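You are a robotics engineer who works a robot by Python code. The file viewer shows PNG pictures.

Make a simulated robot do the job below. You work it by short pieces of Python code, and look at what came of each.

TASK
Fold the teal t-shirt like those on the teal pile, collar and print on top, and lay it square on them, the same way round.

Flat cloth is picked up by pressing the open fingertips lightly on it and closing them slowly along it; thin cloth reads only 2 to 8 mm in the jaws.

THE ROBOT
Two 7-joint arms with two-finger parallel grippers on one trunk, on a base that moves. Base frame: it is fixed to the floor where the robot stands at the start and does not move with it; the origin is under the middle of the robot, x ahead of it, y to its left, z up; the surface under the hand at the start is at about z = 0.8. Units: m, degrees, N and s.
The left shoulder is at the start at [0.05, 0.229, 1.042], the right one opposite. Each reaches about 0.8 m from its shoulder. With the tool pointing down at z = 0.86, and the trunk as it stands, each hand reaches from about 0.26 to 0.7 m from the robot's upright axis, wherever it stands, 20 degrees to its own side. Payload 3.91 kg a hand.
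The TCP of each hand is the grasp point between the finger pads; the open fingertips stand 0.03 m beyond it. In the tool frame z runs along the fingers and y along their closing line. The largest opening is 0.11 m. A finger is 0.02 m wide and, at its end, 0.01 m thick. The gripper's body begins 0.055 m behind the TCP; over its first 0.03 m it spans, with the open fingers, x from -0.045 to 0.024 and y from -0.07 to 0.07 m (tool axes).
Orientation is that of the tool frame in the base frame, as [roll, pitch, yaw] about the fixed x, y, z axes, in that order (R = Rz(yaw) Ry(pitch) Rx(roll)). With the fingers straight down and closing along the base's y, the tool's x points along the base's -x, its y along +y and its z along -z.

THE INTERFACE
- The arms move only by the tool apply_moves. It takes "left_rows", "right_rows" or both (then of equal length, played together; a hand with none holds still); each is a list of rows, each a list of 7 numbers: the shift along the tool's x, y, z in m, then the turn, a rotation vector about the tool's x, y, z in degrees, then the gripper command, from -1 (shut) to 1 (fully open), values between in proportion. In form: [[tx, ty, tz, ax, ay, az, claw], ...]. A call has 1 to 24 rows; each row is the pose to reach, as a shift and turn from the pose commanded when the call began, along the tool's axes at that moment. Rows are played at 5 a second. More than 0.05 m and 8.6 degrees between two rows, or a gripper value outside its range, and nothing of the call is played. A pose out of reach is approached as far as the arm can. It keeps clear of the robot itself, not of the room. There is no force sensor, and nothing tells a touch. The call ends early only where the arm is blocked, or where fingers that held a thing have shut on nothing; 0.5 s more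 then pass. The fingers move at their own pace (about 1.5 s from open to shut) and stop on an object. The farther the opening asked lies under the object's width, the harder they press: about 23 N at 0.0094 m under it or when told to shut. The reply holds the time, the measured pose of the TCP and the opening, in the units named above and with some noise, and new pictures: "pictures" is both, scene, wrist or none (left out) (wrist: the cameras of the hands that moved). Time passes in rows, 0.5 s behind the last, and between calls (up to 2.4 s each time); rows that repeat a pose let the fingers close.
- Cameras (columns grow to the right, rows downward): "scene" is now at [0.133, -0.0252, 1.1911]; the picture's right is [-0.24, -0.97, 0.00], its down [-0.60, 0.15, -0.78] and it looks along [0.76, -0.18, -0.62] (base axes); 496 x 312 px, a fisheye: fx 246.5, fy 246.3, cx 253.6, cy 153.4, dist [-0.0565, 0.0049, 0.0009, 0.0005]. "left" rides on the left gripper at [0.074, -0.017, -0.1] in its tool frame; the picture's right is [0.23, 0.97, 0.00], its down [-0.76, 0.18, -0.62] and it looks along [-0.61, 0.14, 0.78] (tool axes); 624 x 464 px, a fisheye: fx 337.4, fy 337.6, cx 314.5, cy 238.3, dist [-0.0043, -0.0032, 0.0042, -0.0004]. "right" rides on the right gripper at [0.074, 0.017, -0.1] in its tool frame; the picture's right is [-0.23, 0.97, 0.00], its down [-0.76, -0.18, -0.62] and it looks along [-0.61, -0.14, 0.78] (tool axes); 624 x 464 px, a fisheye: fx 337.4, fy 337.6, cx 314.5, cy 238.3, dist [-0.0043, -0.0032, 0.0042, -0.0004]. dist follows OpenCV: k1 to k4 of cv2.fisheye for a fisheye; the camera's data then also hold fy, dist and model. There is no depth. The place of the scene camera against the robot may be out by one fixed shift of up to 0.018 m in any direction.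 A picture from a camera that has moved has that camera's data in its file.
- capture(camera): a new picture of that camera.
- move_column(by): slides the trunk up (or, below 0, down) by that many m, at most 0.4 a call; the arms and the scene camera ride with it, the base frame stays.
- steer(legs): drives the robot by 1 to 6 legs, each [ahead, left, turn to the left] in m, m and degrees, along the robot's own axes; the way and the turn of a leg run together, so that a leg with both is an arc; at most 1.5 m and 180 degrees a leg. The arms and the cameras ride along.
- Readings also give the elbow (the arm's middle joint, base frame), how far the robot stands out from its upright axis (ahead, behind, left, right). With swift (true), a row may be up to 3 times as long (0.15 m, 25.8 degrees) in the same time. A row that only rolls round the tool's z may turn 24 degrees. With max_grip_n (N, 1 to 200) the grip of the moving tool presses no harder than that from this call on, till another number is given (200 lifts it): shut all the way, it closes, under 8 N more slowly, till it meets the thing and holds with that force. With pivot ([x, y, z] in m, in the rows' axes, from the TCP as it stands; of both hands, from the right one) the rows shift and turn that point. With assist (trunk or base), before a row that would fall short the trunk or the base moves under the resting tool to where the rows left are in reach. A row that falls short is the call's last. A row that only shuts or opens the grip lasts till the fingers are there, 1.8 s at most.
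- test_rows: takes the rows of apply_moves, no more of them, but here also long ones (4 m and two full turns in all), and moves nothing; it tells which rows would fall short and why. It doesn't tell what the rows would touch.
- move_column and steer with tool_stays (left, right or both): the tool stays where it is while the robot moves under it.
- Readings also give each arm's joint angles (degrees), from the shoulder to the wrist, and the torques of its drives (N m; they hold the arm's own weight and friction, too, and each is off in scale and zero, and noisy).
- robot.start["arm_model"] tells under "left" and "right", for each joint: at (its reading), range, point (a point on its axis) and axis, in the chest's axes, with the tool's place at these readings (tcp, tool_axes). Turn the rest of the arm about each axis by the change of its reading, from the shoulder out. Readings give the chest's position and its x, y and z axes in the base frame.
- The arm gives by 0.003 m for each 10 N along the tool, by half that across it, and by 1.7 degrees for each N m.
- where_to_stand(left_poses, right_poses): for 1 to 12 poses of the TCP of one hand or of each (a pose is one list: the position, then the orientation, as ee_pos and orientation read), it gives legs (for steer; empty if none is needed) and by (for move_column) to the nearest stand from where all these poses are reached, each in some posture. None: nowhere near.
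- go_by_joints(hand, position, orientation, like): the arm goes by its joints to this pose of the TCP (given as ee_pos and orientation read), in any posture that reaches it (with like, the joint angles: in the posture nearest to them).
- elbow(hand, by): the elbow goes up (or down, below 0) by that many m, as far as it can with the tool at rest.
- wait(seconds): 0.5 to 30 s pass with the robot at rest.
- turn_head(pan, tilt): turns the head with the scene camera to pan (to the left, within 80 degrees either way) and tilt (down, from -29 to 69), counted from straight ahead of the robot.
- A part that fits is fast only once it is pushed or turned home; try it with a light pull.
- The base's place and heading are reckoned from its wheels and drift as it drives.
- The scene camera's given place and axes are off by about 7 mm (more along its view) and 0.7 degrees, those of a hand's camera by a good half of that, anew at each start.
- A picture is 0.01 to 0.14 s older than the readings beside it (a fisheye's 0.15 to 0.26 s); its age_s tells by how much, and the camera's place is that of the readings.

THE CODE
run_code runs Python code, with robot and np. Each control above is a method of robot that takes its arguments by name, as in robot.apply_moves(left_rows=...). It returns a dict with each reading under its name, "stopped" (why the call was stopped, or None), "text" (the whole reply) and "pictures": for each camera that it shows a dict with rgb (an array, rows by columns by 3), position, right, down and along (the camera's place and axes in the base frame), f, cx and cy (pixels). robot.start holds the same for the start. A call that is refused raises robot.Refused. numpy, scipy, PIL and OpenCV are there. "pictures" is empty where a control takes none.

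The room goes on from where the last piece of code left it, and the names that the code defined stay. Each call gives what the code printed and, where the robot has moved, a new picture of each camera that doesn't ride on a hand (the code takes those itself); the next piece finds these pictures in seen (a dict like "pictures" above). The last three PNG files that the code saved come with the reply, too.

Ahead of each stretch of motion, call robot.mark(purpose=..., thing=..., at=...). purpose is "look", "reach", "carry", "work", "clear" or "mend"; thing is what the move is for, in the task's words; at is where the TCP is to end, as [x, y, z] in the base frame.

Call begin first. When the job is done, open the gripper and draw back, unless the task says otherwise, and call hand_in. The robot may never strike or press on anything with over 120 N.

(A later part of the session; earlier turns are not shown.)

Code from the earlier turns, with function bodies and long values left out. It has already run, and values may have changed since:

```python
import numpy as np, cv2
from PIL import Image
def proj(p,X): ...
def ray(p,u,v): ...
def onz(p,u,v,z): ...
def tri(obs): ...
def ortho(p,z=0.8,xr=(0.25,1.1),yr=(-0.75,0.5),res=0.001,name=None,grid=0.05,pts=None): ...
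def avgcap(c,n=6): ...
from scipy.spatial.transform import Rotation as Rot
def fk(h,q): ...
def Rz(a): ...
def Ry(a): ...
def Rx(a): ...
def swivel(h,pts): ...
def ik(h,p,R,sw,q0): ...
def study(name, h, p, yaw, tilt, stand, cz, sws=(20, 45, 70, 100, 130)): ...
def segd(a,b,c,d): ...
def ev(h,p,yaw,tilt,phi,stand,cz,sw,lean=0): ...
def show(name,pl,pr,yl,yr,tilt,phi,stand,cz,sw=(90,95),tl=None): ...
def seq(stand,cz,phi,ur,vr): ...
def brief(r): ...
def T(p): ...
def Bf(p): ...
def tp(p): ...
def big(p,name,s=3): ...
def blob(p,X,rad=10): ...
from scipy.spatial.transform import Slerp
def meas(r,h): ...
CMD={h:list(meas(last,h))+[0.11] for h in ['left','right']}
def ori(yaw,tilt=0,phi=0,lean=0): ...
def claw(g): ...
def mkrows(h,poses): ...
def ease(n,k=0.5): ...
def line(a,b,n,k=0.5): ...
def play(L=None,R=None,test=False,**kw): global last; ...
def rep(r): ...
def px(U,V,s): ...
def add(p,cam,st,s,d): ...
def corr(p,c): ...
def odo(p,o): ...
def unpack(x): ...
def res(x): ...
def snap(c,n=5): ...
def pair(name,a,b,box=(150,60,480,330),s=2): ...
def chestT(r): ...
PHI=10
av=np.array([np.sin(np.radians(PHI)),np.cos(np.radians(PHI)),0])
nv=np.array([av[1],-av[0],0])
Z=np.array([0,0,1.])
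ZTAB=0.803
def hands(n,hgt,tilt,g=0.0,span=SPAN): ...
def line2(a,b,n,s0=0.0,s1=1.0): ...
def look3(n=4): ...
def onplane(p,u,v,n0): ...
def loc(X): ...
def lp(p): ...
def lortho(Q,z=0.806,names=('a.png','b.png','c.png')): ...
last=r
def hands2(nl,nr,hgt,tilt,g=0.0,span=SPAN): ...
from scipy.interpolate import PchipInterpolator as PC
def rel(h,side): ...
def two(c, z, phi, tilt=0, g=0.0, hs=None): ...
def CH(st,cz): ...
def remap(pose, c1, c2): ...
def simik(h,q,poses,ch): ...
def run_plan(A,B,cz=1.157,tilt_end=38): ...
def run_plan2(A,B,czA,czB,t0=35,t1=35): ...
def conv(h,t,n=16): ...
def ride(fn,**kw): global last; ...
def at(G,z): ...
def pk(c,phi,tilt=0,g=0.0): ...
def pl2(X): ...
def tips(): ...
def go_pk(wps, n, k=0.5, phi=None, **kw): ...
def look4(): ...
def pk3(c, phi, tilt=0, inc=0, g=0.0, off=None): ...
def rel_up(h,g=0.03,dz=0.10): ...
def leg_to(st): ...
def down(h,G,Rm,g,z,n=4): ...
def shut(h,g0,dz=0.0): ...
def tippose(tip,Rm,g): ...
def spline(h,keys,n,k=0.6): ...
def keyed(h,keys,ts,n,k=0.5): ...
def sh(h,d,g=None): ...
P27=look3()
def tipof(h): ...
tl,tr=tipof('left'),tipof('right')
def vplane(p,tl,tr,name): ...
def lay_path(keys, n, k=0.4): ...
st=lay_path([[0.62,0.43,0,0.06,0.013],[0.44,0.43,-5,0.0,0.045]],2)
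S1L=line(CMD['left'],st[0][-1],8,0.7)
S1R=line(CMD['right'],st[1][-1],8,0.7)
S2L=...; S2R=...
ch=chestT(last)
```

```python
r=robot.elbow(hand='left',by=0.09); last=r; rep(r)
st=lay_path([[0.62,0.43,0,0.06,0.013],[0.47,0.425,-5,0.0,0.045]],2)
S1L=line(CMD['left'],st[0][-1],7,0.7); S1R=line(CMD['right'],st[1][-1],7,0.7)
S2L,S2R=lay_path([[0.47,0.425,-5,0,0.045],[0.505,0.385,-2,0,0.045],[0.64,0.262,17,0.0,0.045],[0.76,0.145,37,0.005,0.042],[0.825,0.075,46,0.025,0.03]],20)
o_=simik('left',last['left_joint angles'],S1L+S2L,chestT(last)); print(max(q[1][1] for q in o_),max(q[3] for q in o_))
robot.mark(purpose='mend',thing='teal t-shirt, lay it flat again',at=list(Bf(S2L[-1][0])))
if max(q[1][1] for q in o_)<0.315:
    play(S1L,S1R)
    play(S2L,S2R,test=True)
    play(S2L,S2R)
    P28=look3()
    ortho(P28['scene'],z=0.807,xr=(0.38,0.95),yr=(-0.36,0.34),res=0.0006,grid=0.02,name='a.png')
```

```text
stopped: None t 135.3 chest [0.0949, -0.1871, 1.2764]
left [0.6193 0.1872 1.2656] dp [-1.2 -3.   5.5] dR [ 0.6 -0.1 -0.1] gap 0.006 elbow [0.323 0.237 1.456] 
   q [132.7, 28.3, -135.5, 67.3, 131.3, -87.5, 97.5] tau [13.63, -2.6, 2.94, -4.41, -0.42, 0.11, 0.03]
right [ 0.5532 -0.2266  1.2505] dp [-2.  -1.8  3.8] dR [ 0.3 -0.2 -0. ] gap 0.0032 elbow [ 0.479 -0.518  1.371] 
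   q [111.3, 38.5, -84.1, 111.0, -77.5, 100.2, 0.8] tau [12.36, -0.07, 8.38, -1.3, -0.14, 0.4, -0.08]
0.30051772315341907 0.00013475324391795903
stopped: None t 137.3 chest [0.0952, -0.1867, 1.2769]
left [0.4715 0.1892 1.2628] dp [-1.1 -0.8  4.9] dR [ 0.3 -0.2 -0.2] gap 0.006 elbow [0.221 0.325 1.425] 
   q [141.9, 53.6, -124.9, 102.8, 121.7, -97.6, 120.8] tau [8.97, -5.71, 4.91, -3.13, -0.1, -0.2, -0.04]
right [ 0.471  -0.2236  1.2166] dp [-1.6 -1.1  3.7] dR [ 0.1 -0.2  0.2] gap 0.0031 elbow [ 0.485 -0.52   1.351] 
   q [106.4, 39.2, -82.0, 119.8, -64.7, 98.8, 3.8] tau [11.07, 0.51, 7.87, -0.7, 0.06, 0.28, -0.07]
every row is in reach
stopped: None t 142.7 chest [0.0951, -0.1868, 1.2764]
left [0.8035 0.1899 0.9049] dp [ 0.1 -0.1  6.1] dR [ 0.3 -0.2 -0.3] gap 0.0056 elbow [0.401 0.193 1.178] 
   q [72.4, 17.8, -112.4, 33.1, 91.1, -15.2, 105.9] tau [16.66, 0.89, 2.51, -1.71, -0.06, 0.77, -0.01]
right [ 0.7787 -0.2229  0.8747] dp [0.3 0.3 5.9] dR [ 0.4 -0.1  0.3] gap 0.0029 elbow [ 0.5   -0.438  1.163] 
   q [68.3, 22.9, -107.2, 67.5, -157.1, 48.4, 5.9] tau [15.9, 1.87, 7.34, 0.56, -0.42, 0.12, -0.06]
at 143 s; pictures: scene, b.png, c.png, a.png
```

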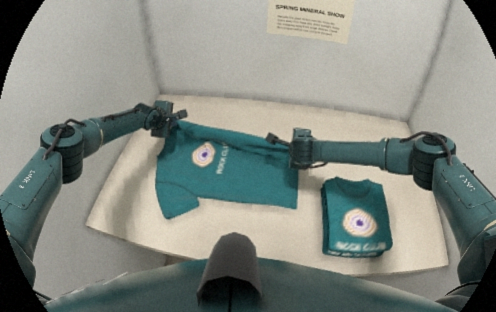

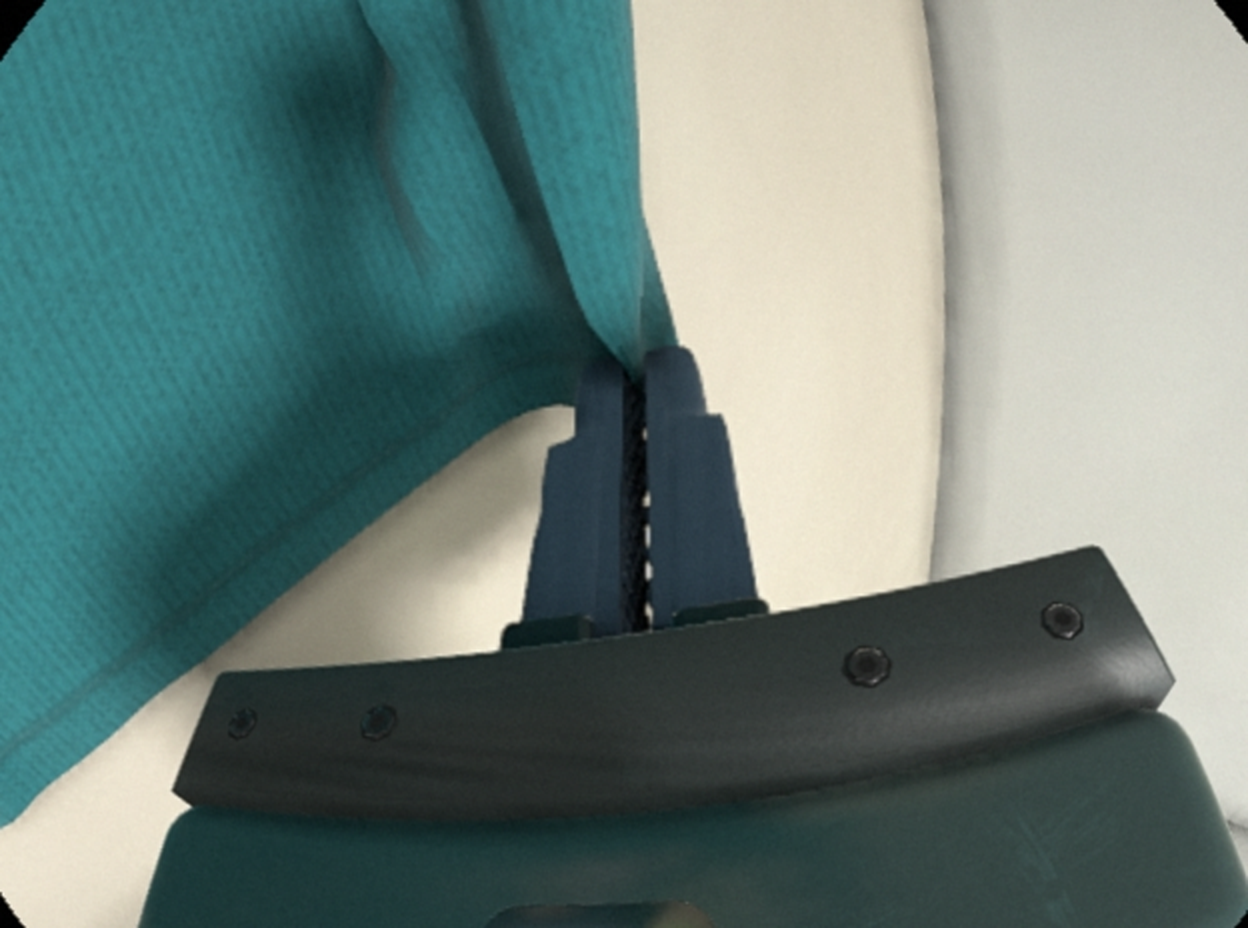

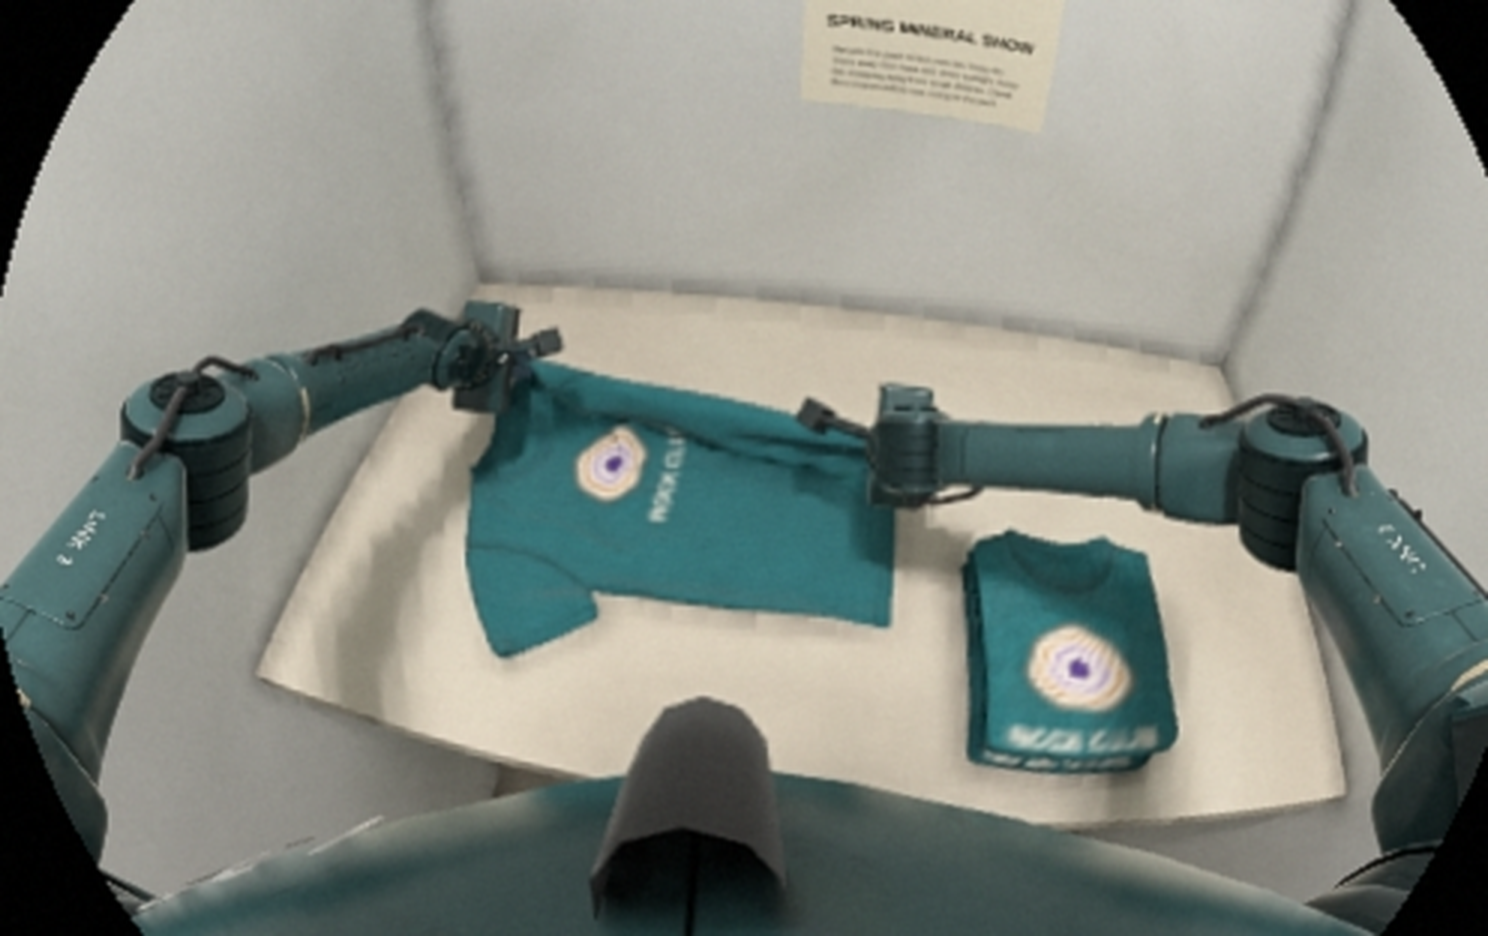

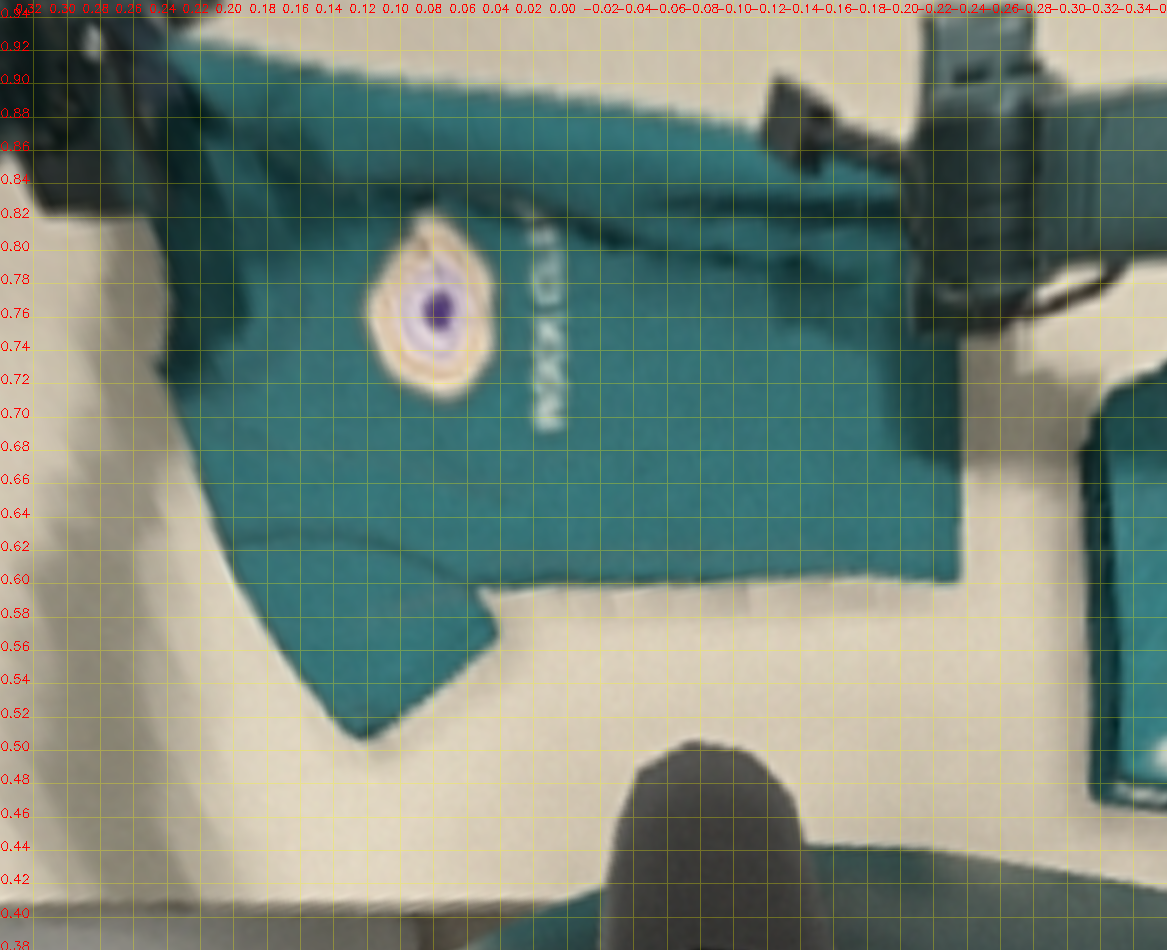

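```python
def resync(r=None):
    r=last if r is None else r
    for h in CMD:
        p,Rm=meas(r,h); CMD[h][0]=p-np.array([-0.0003,0,0.0012])
resync()
def rel2(h,hov):
    p,Rm,_=CMD[h]
    out=[(p+[0,0,-0.002],Rm,0.015),(p+[0,0,-0.003],Rm,0.03),(p+[-0.003,0,0.0],Rm,0.04),(p+[-0.015,0,0.015],Rm,0.045)]
    ks=[out[-1],(p+[-0.06,0,0.065],Slerp([0,1],Rot.from_matrix([Rm,hov[1]]))(0.35).as_matrix(),0.05),hov]
    Pp=np.array([q[0] for q in ks],float); f=PC([0,0.45,1],Pp); sl=Slerp([0,0.45,1],Rot.from_matrix([q[1] for q in ks]))
    return out+[(f(s),sl(min(s,1)).as_matrix(),0.05) for s in ease(9,0.4)]
L=rel2('left',((0.672,0.195,0.95),ori(90),0.05)); R=rel2('right',((0.68,-0.22,0.95),ori(-90),0.05))
robot.mark(purpose='reach',thing='teal t-shirt, near fold line at shoulder and hem',at=list(Bf((0.68,0.2,0.835))))
play(L,R,test=True)
play(L,R)
r=robot.move_column(by=-0.11,tool_stays='both'); last=r; rep(r)
P29=look3()
a=ortho(P29['left'],z=0.804,xr=(0.5,0.88),yr=(0.04,0.3),res=0.0005,grid=0.02)
b=ortho(P29['right'],z=0.806,xr=(0.5,0.88),yr=(-0.34,-0.08),res=0.0005,grid=0.02)
Image.fromarray(np.hstack([a,b])).save('a.png')
ortho(P29['scene'],z=0.807,xr=(0.45,0.95),yr=(-0.36,0.34),res=0.0006,grid=0.02,name='b.png')
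```

```text
every row is in reach
stopped: None t 146.8 chest [0.0949, -0.1869, 1.2759]
left [0.6718 0.1954 0.9513] dp [-0.2  0.4  1.3] dR [ 0.4 -0.4 -0.3] gap 0.0497 elbow [0.394 0.236 1.251] 
   q [86.7, 26.4, -115.1, 51.5, 104.4, -67.3, 102.5] tau [15.05, -0.54, 3.99, -1.45, 0.01, 0.06, -0.05]
right [ 0.6793 -0.2202  0.9495] dp [-0.7 -0.2 -0.5] dR [ 0.5 -0.1  0.1] gap 0.0499 elbow [ 0.511 -0.458  1.221] 
   q [79.5, 27.4, -98.6, 74.5, -95.5, 74.2, -31.4] tau [15.65, 0.26, 8.46, 0.91, -0.08, -0.16, -0.03]
stopped: None t 149.1 chest [0.0949, -0.1868, 1.1677]
left [0.6717 0.1955 0.9515] dp [-0.3  0.5  1.5] dR [ 0.5 -0.  -0.4] gap 0.0497 elbow [0.382 0.251 1.201] 
   q [98.7, 29.7, -114.3, 58.3, 106.8, -77.5, 104.6] tau [14.8, -1.38, 3.83, -1.99, -0.05, 0.15, -0.04]
right [ 0.6788 -0.2196  0.9505] dp [-1.2  0.4  0.5] dR [ 0.6 -0.1  0.1] gap 0.0499 elbow [ 0.514 -0.472  1.167] 
   q [90.4, 30.1, -95.5, 80.4, -88.6, 84.3, -29.8] tau [15.19, -0.17, 8.89, 0.29, -0.1, -0.22, -0.05]
at 149 s; pictures: scene, c.png, a.png, b.png
```

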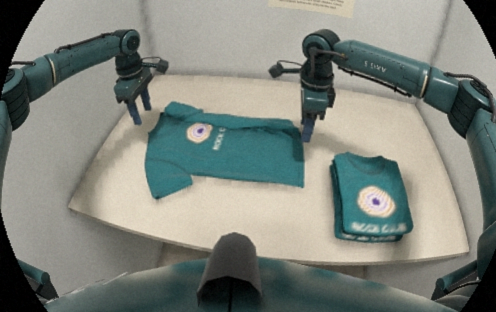

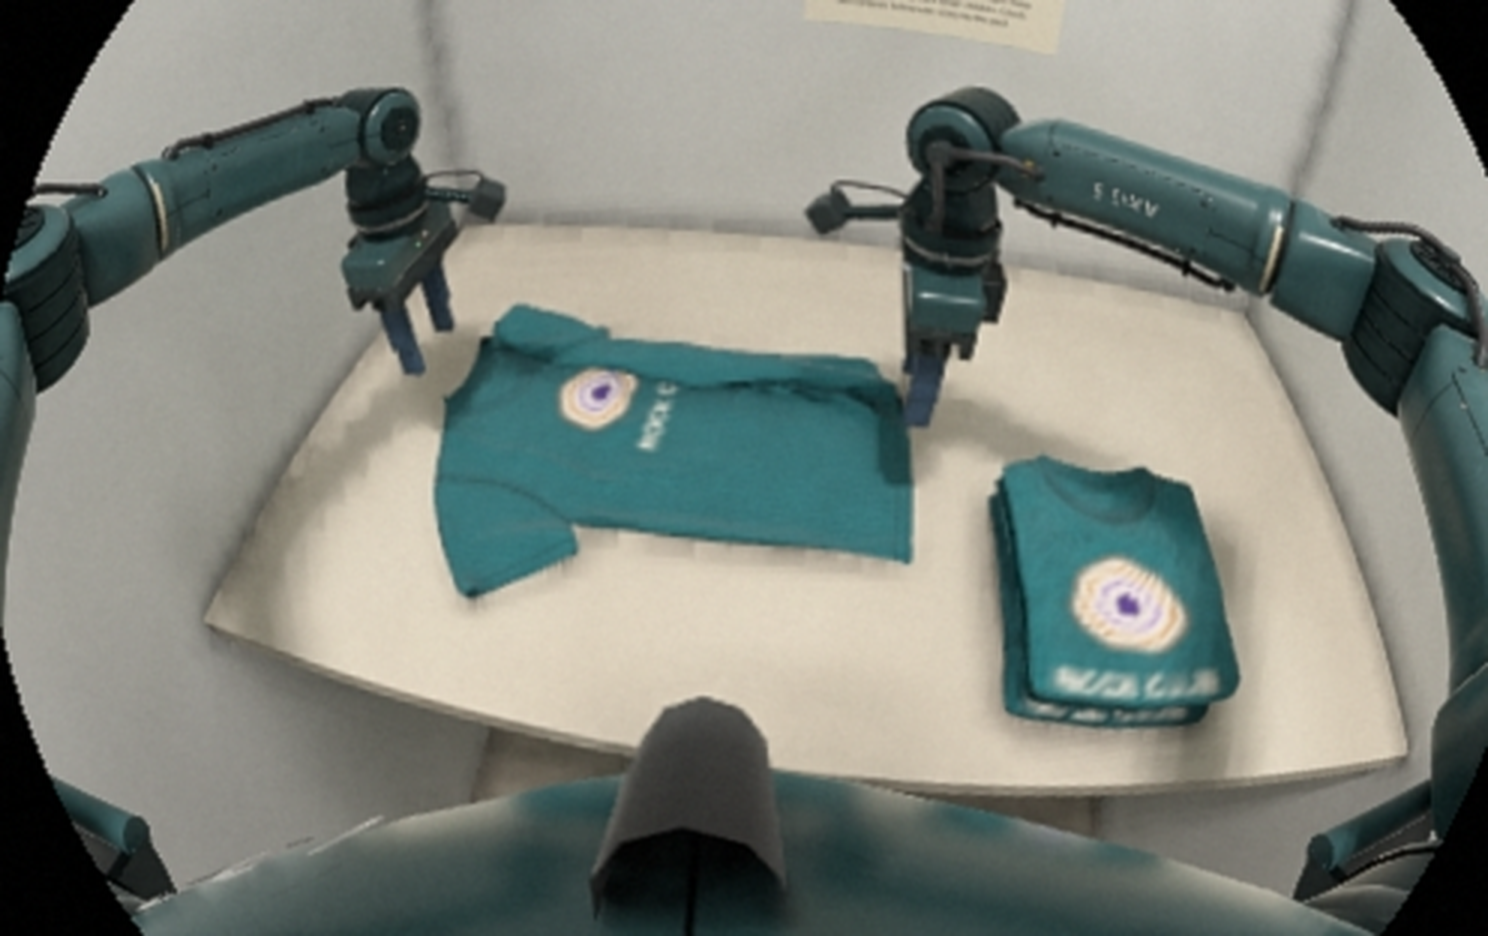

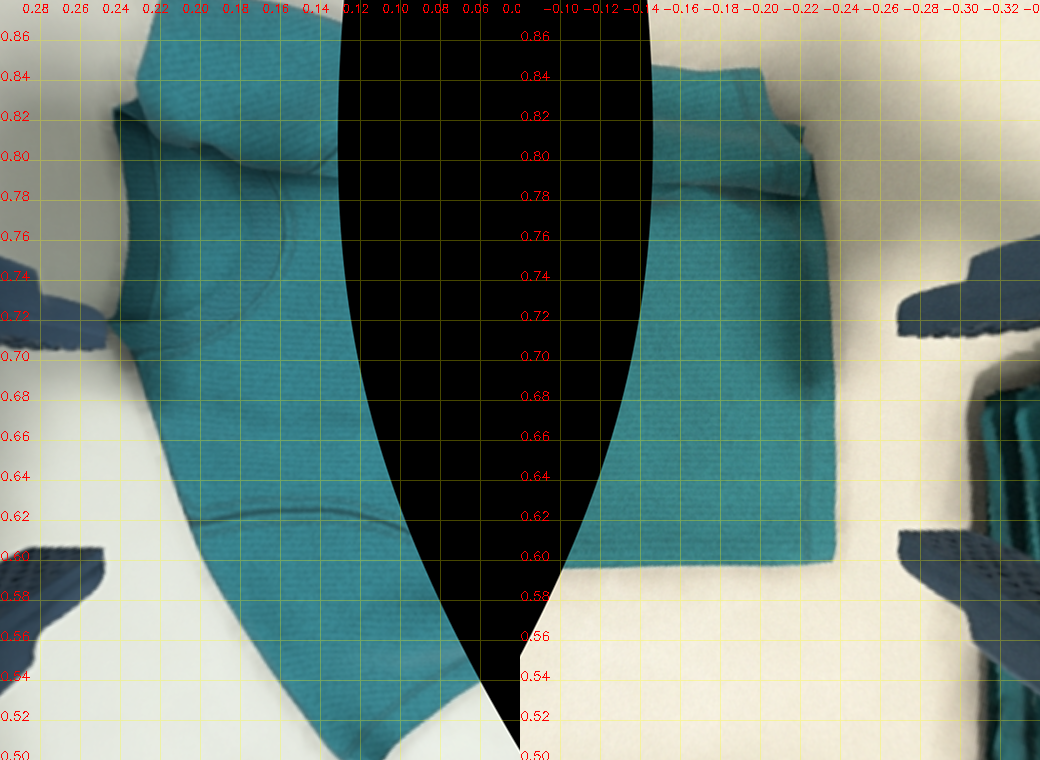

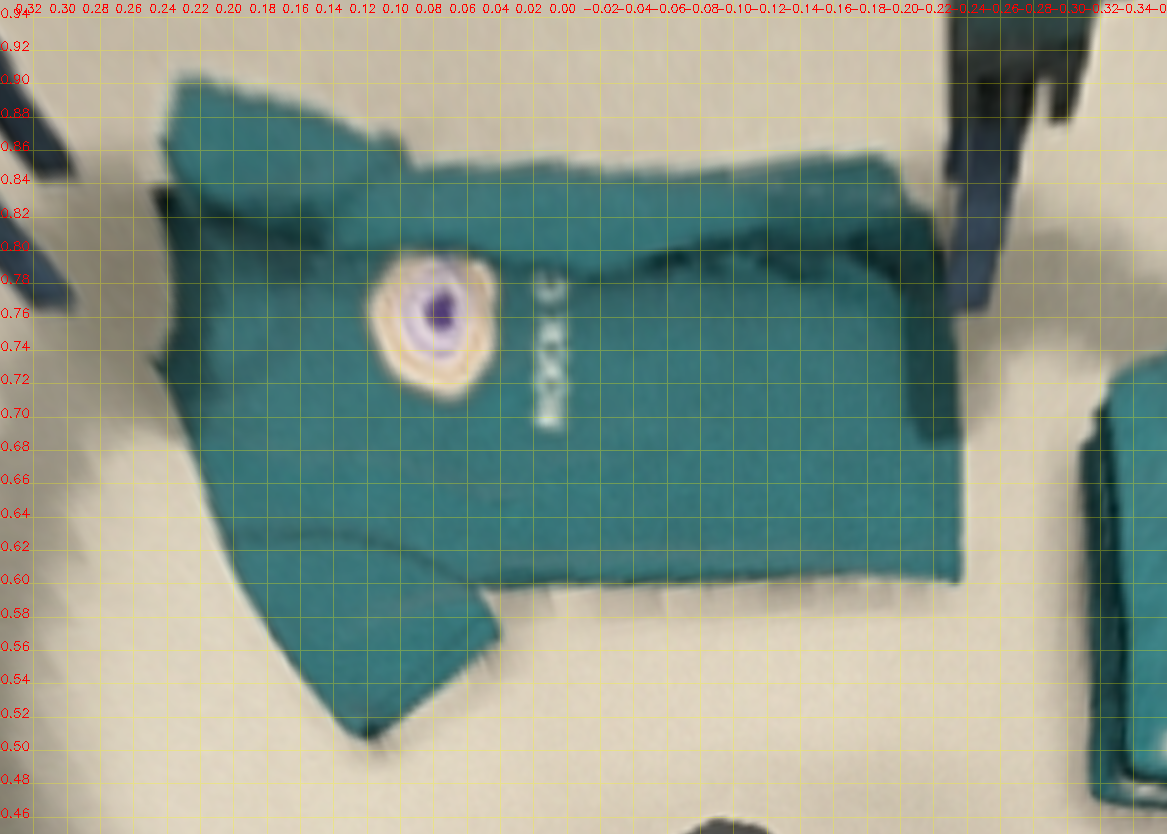

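```python
GL2=(0.679,0.206); GR2=(0.680,-0.2215)
play(down('left',GL2,ori(90),0.05,0.8295),down('right',GR2,ori(-90),0.05,0.8325))
Q={c:snap(c) for c in ['left','right']}
pair('a.png',Q['left'],Q['right'],(130,40,500,340),2)
```

```text
stopped: None t 150.9 chest [0.0941, -0.1868, 1.1677]
left [0.6791 0.2071 0.8325] dp [0.1 1.1 3. ] dR [ 0.3 -0.1 -0.3] gap 0.0497 elbow [0.398 0.226 1.127] 
   q [83.4, 24.4, -112.0, 44.0, 103.7, -68.6, 97.9] tau [13.77, -0.92, 2.64, -1.22, -0.05, 0.16, 0.0]
right [ 0.6799 -0.221   0.835 ] dp [-0.1  0.5  2.5] dR [ 0.5 -0.3  0.1] gap 0.0499 elbow [ 0.512 -0.457  1.111] 
   q [79.1, 27.1, -99.3, 73.7, -95.5, 73.1, -31.7] tau [12.56, 0.86, 5.8, 1.23, -0.02, -0.45, -0.01]
at 151 s; pictures: scene, a.png
```

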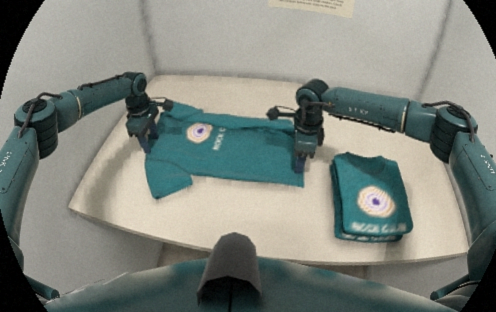

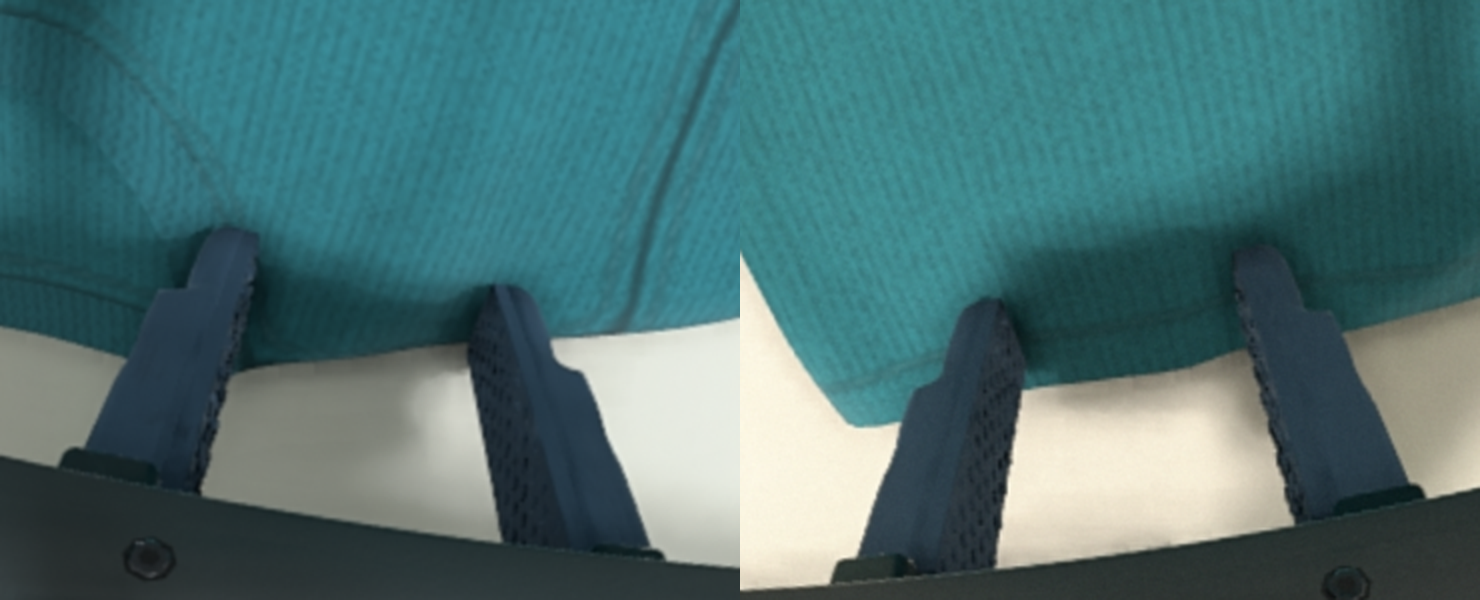

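```python
robot.mark(purpose='work',thing='teal t-shirt, fold both sides under',at=list(Bf((0.63,0.2,1.205))))
r=play(shut('left',0.05,-0.0007),shut('right',0.05,-0.0005))
SPAN=0.429; LE=np.array([0.61,0.205,ZTAB])
def hands2(nl,nr,hgt,tilt,g=0.0,span=None):
    span=SPAN if span is None else span
    dphi=np.degrees(np.arctan2(nl-nr,span))
    tl=LE+nl*nv+hgt*Z; tr=LE+nr*nv-np.sqrt(span**2-(nl-nr)**2)*av+hgt*Z
    return tippose(tl,ori(90,tilt,PHI+dphi),g),tippose(tr,ori(-90,tilt,PHI+dphi),g)
top=hands2(0.01,0.01,0.372,0)
if min(r['left_finger_gap'],r['right_finger_gap'])>0.0025:
    L=[];R=[]
    for s in ease(18,0.7):
        for i,(h,S) in enumerate([('left',L),('right',R)]):
            p,Rm,g=line2(CMD[h],top[i],1)(s**1.6)
            p[2]=CMD[h][0][2]+(top[i][0][2]-CMD[h][0][2])*s
            S.append((p,Rm,0.0))
    o_=simik('left',last['left_joint angles'],L,chestT(last)); print('elbow max',max(q[1][1] for q in o_))
    play(L,R)
    P30=look3(); vplane(P30['scene'],tipof('left'),tipof('right'),'b.png')
```

```text
stopped: None t 163.1 chest [0.0939, -0.1869, 1.1666]
left [0.6795 0.2066 0.8325] dp [0.5 0.6 4. ] dR [ 0.4 -0.7 -0.3] gap 0.0059 elbow [0.399 0.227 1.13 ] 
   q [84.4, 24.4, -114.2, 44.9, 105.2, -67.3, 98.2] tau [12.67, 0.58, 2.01, -1.16, -0.14, -0.11, 0.0]
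right [ 0.6798 -0.2204  0.8348] dp [-0.2  1.1  3.1] dR [ 0.4 -0.3  0.1] gap 0.0039 elbow [ 0.512 -0.456  1.11 ] 
   q [79.2, 27.0, -99.3, 73.7, -95.5, 73.3, -31.6] tau [13.01, 1.17, 5.84, 0.68, -0.12, 0.04, -0.05]
elbow max 0.26591203077885184
stopped: None t 167.2 chest [0.0947, -0.1869, 1.1666]
left [0.6186 0.2015 1.2056] dp [-1.2 -1.8  0.6] dR [ 0.5 -0.3 -0.1] gap 0.0039 elbow [0.335 0.256 1.311] 
   q [123.5, 32.6, -108.4, 58.9, 113.1, -104.6, 94.5] tau [13.84, -3.12, 4.16, -2.21, -0.1, -0.02, -0.09]
right [ 0.5433 -0.2205  1.2045] dp [-2.  -1.3 -0.5] dR [ 0.2 -0.3  0.2] gap 0.0039 elbow [ 0.467 -0.5    1.309] 
   q [122.0, 34.1, -88.7, 98.0, -60.7, 104.4, -2.0] tau [12.59, -1.04, 8.25, -1.86, -0.03, 0.11, -0.06]
at 170 s; pictures: scene, a.png, c.png, b.png
```

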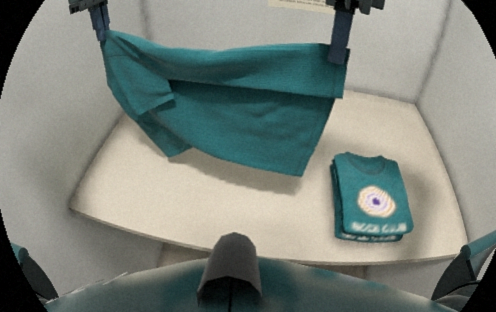

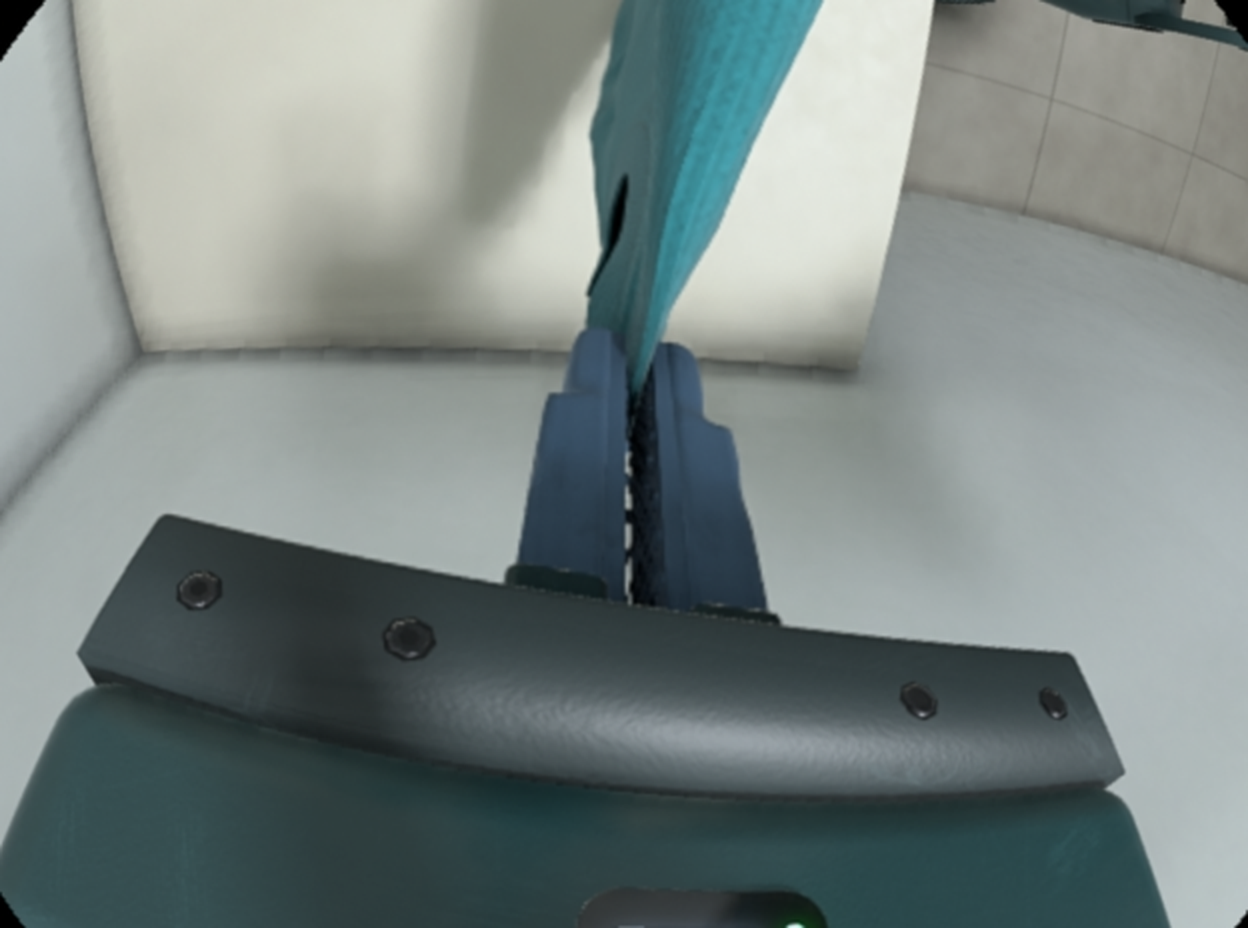

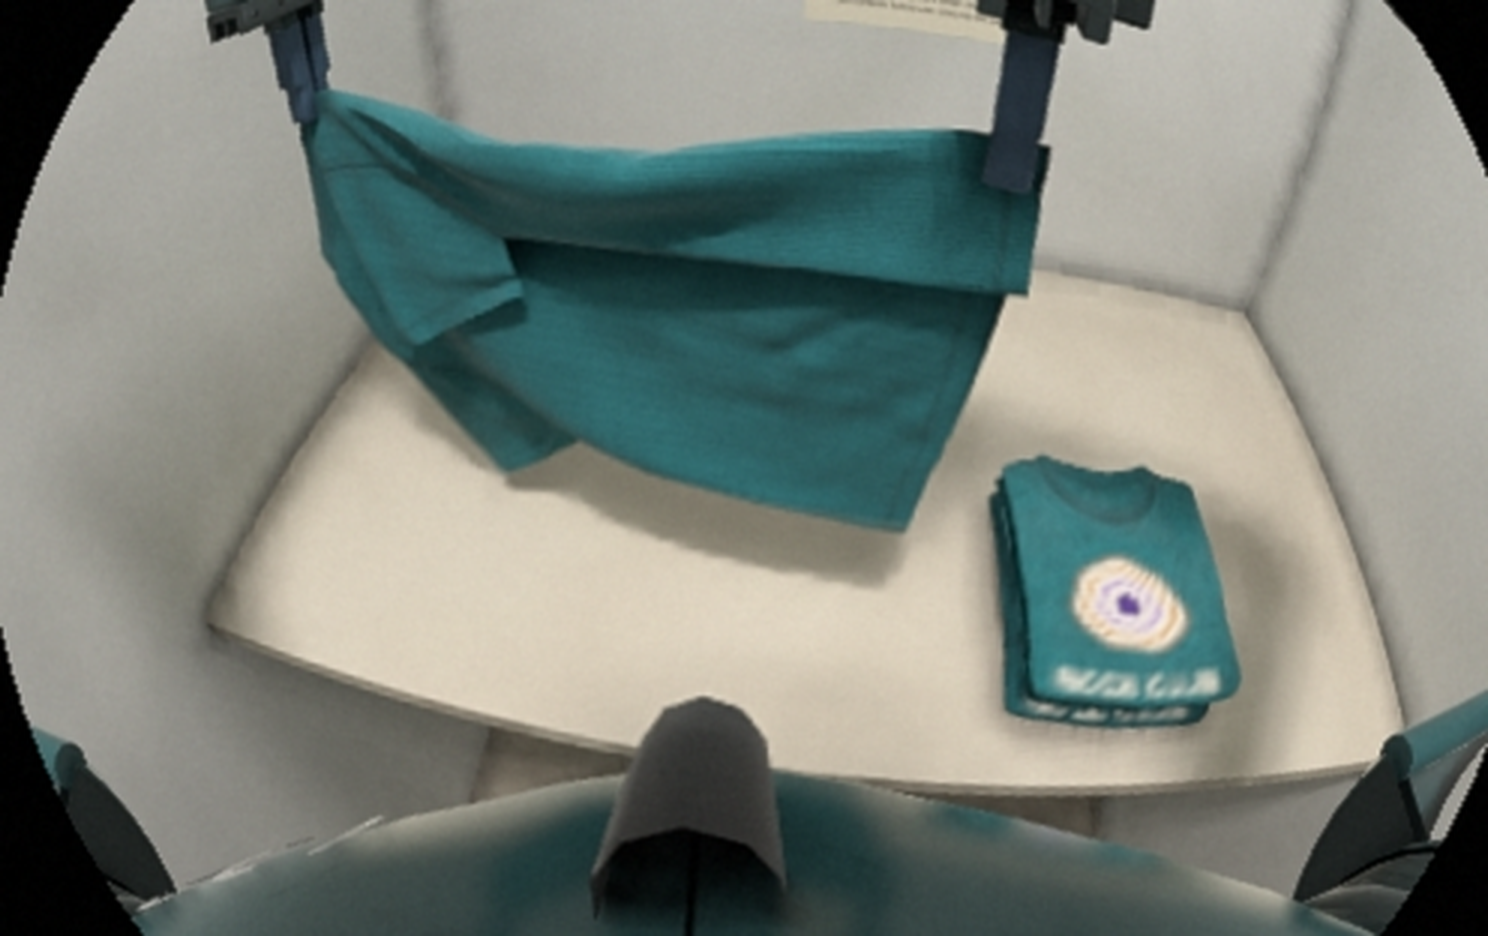

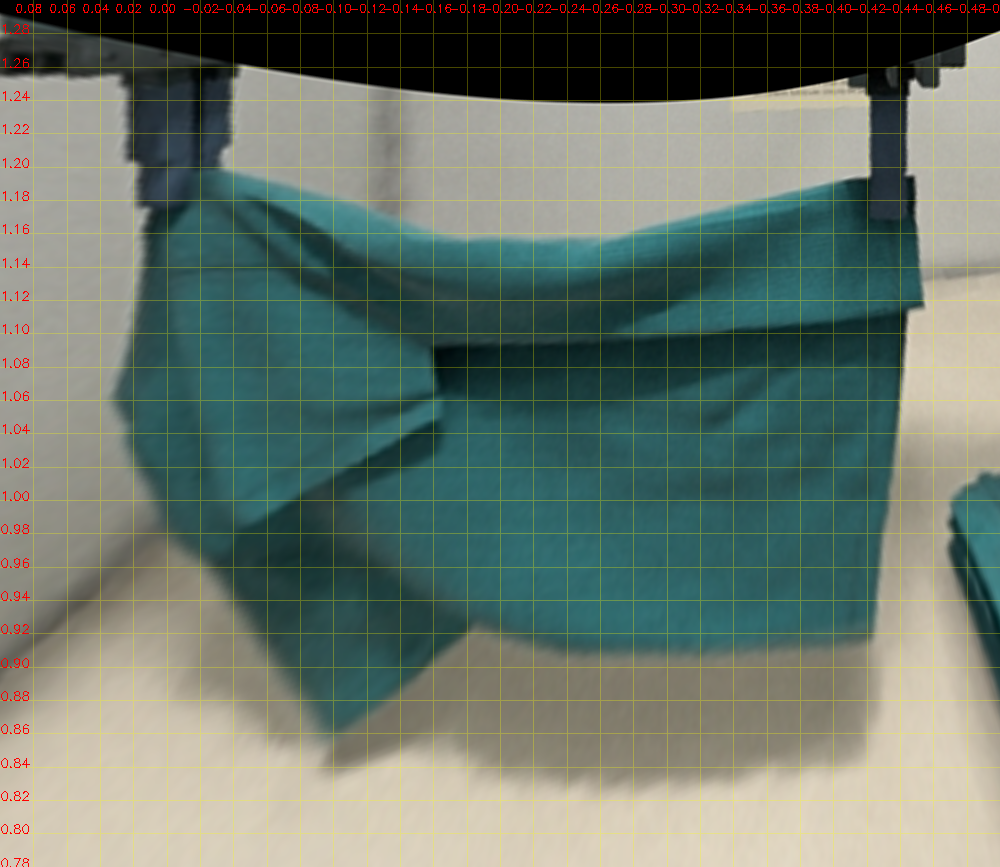

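```python
LE=LE+0.005*av; SPAN=0.442
top=hands2(0.01,0.01,0.372,0)
play(line(CMD['left'],top[0],3,0.7),line(CMD['right'],top[1],3,0.7))
P31=look3(); vplane(P31['scene'],tipof('left'),tipof('right'),'b.png')
```

```text
stopped: None t 170.6 chest [0.0948, -0.1869, 1.1666]
left [0.6198 0.2068 1.2057] dp [-0.9 -1.4  0.7] dR [ 0.5 -0.3 -0.1] gap 0.0039 elbow [0.335 0.256 1.31 ] 
   q [123.3, 32.6, -108.4, 58.0, 112.8, -104.8, 93.5] tau [13.78, -2.21, 4.28, -1.8, -0.17, 0.09, -0.04]
right [ 0.5424 -0.2284  1.2039] dp [-1.6 -1.3 -1.1] dR [ 0.2 -0.3  0.2] gap 0.0039 elbow [ 0.464 -0.506  1.307] 
   q [122.0, 35.6, -88.5, 99.1, -60.7, 104.7, -2.3] tau [12.29, -0.87, 7.86, -1.65, -0.09, 0.13, 0.0]
at 171 s; pictures: scene, a.png, c.png, b.png
```

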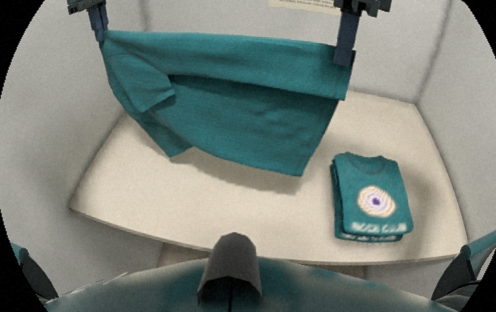

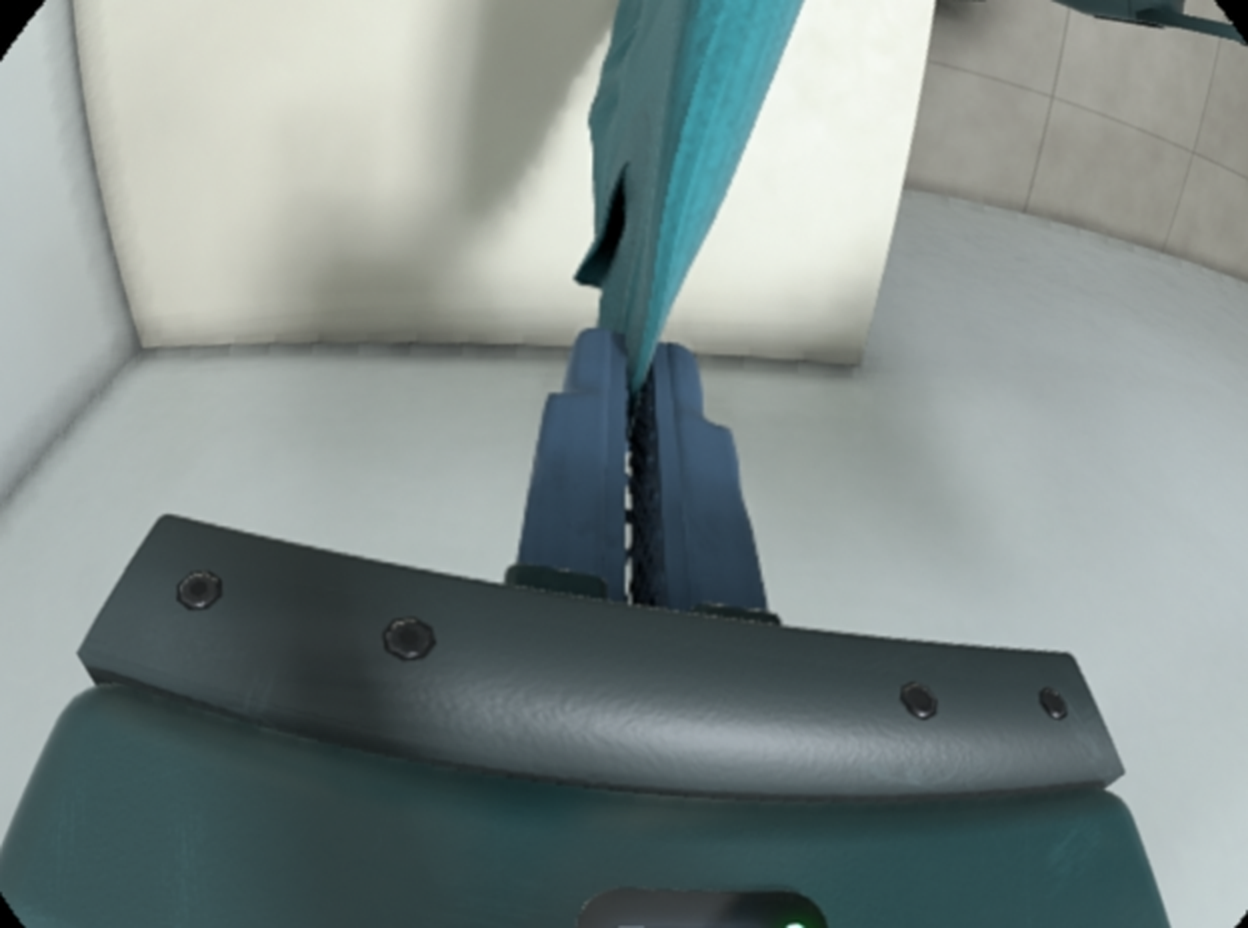

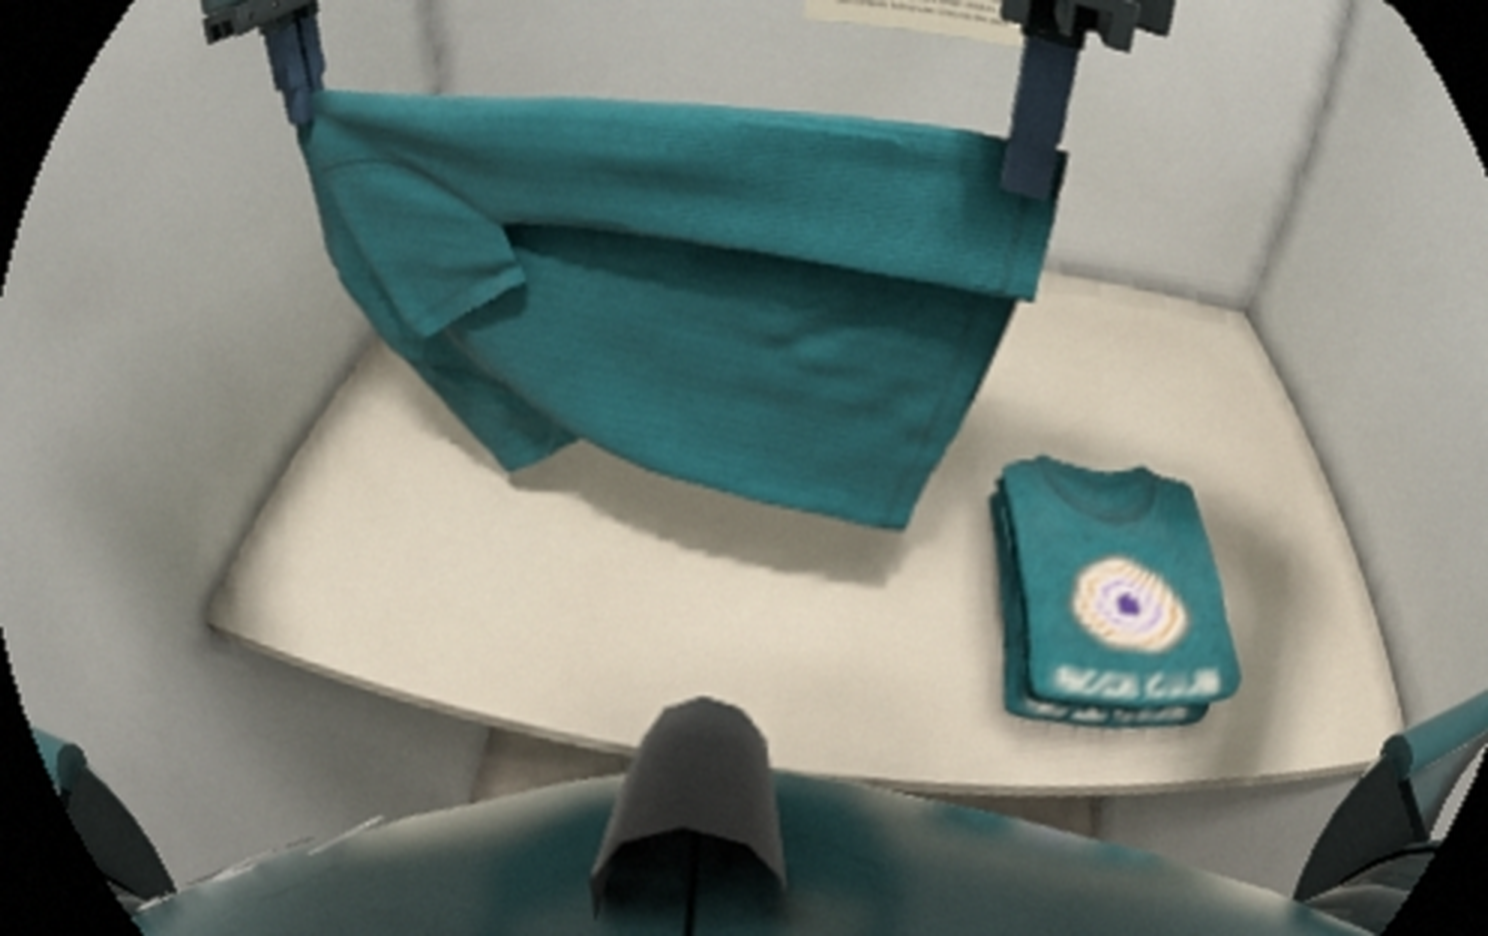

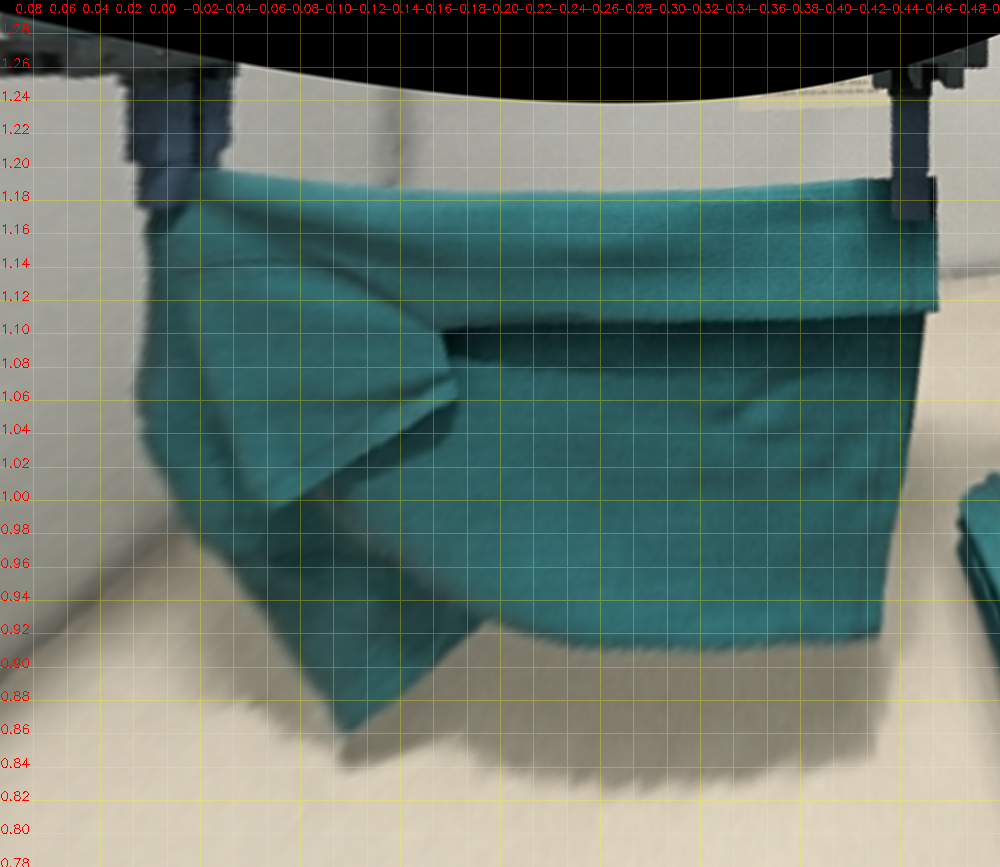

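```python
SPAN=0.445
def path2(W_,n,k=0.5):
    W_=np.array(W_,float); d_=np.r_[0,np.cumsum(np.linalg.norm(np.diff(W_[:,[0,2]],axis=0),axis=1))]; f_=PC(d_/d_[-1],W_)
    A_=[hands2(*f_(s)) for s in ease(n,k)]
    return [a for a,b in A_],[b for a,b in A_]
L,R=path2([[0.01,0.01,0.372,0],[-0.015,-0.015,0.352,0],[0.0,0.0,0.335,1],[0.05,0.05,0.315,7],[0.12,0.12,0.262,18],[0.19,0.19,0.205,31],[0.235,0.235,0.180,40]],22)
o_=simik('left',last['left_joint angles'],L,chestT(last)); print('elbow max',max(q[1][1] for q in o_))
play(L,R,test=True)
play(L,R)
P32=look3()
ortho(lp(P32['scene']),z=0.806,xr=(-0.1,0.35),yr=(-0.56,0.12),res=0.0006,grid=0.02,name='a.png')
ortho(lp(P32['right']),z=0.806,xr=(0.0,0.35),yr=(-0.56,-0.2),res=0.0006,grid=0.02,name='b.png')
```

```text
elbow max 0.28211161046620764
every row is in reach
stopped: None t 176.0 chest [0.0946, -0.1868, 1.1657]
left [0.8227 0.1714 1.007 ] dp [-0.6 -1.1  1. ] dR [ 0.5  0.1 -0.3] gap 0.0037 elbow [0.404 0.221 1.178] 
   q [93.2, 23.2, -102.4, 43.4, 100.5, -44.7, 88.7] tau [17.49, 0.26, 3.34, -1.01, -0.27, 0.7, 0.07]
right [ 0.745  -0.266   1.0056] dp [-1.  -0.2 -0.4] dR [ 0.4 -0.1 -0. ] gap 0.0039 elbow [ 0.495 -0.51   1.216] 
   q [102.7, 37.2, -109.8, 97.6, -122.7, 71.8, -0.5] tau [14.49, 0.41, 9.13, -0.28, -0.66, -0.03, 0.01]
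at 176 s; pictures: scene, c.png, a.png, b.png
```

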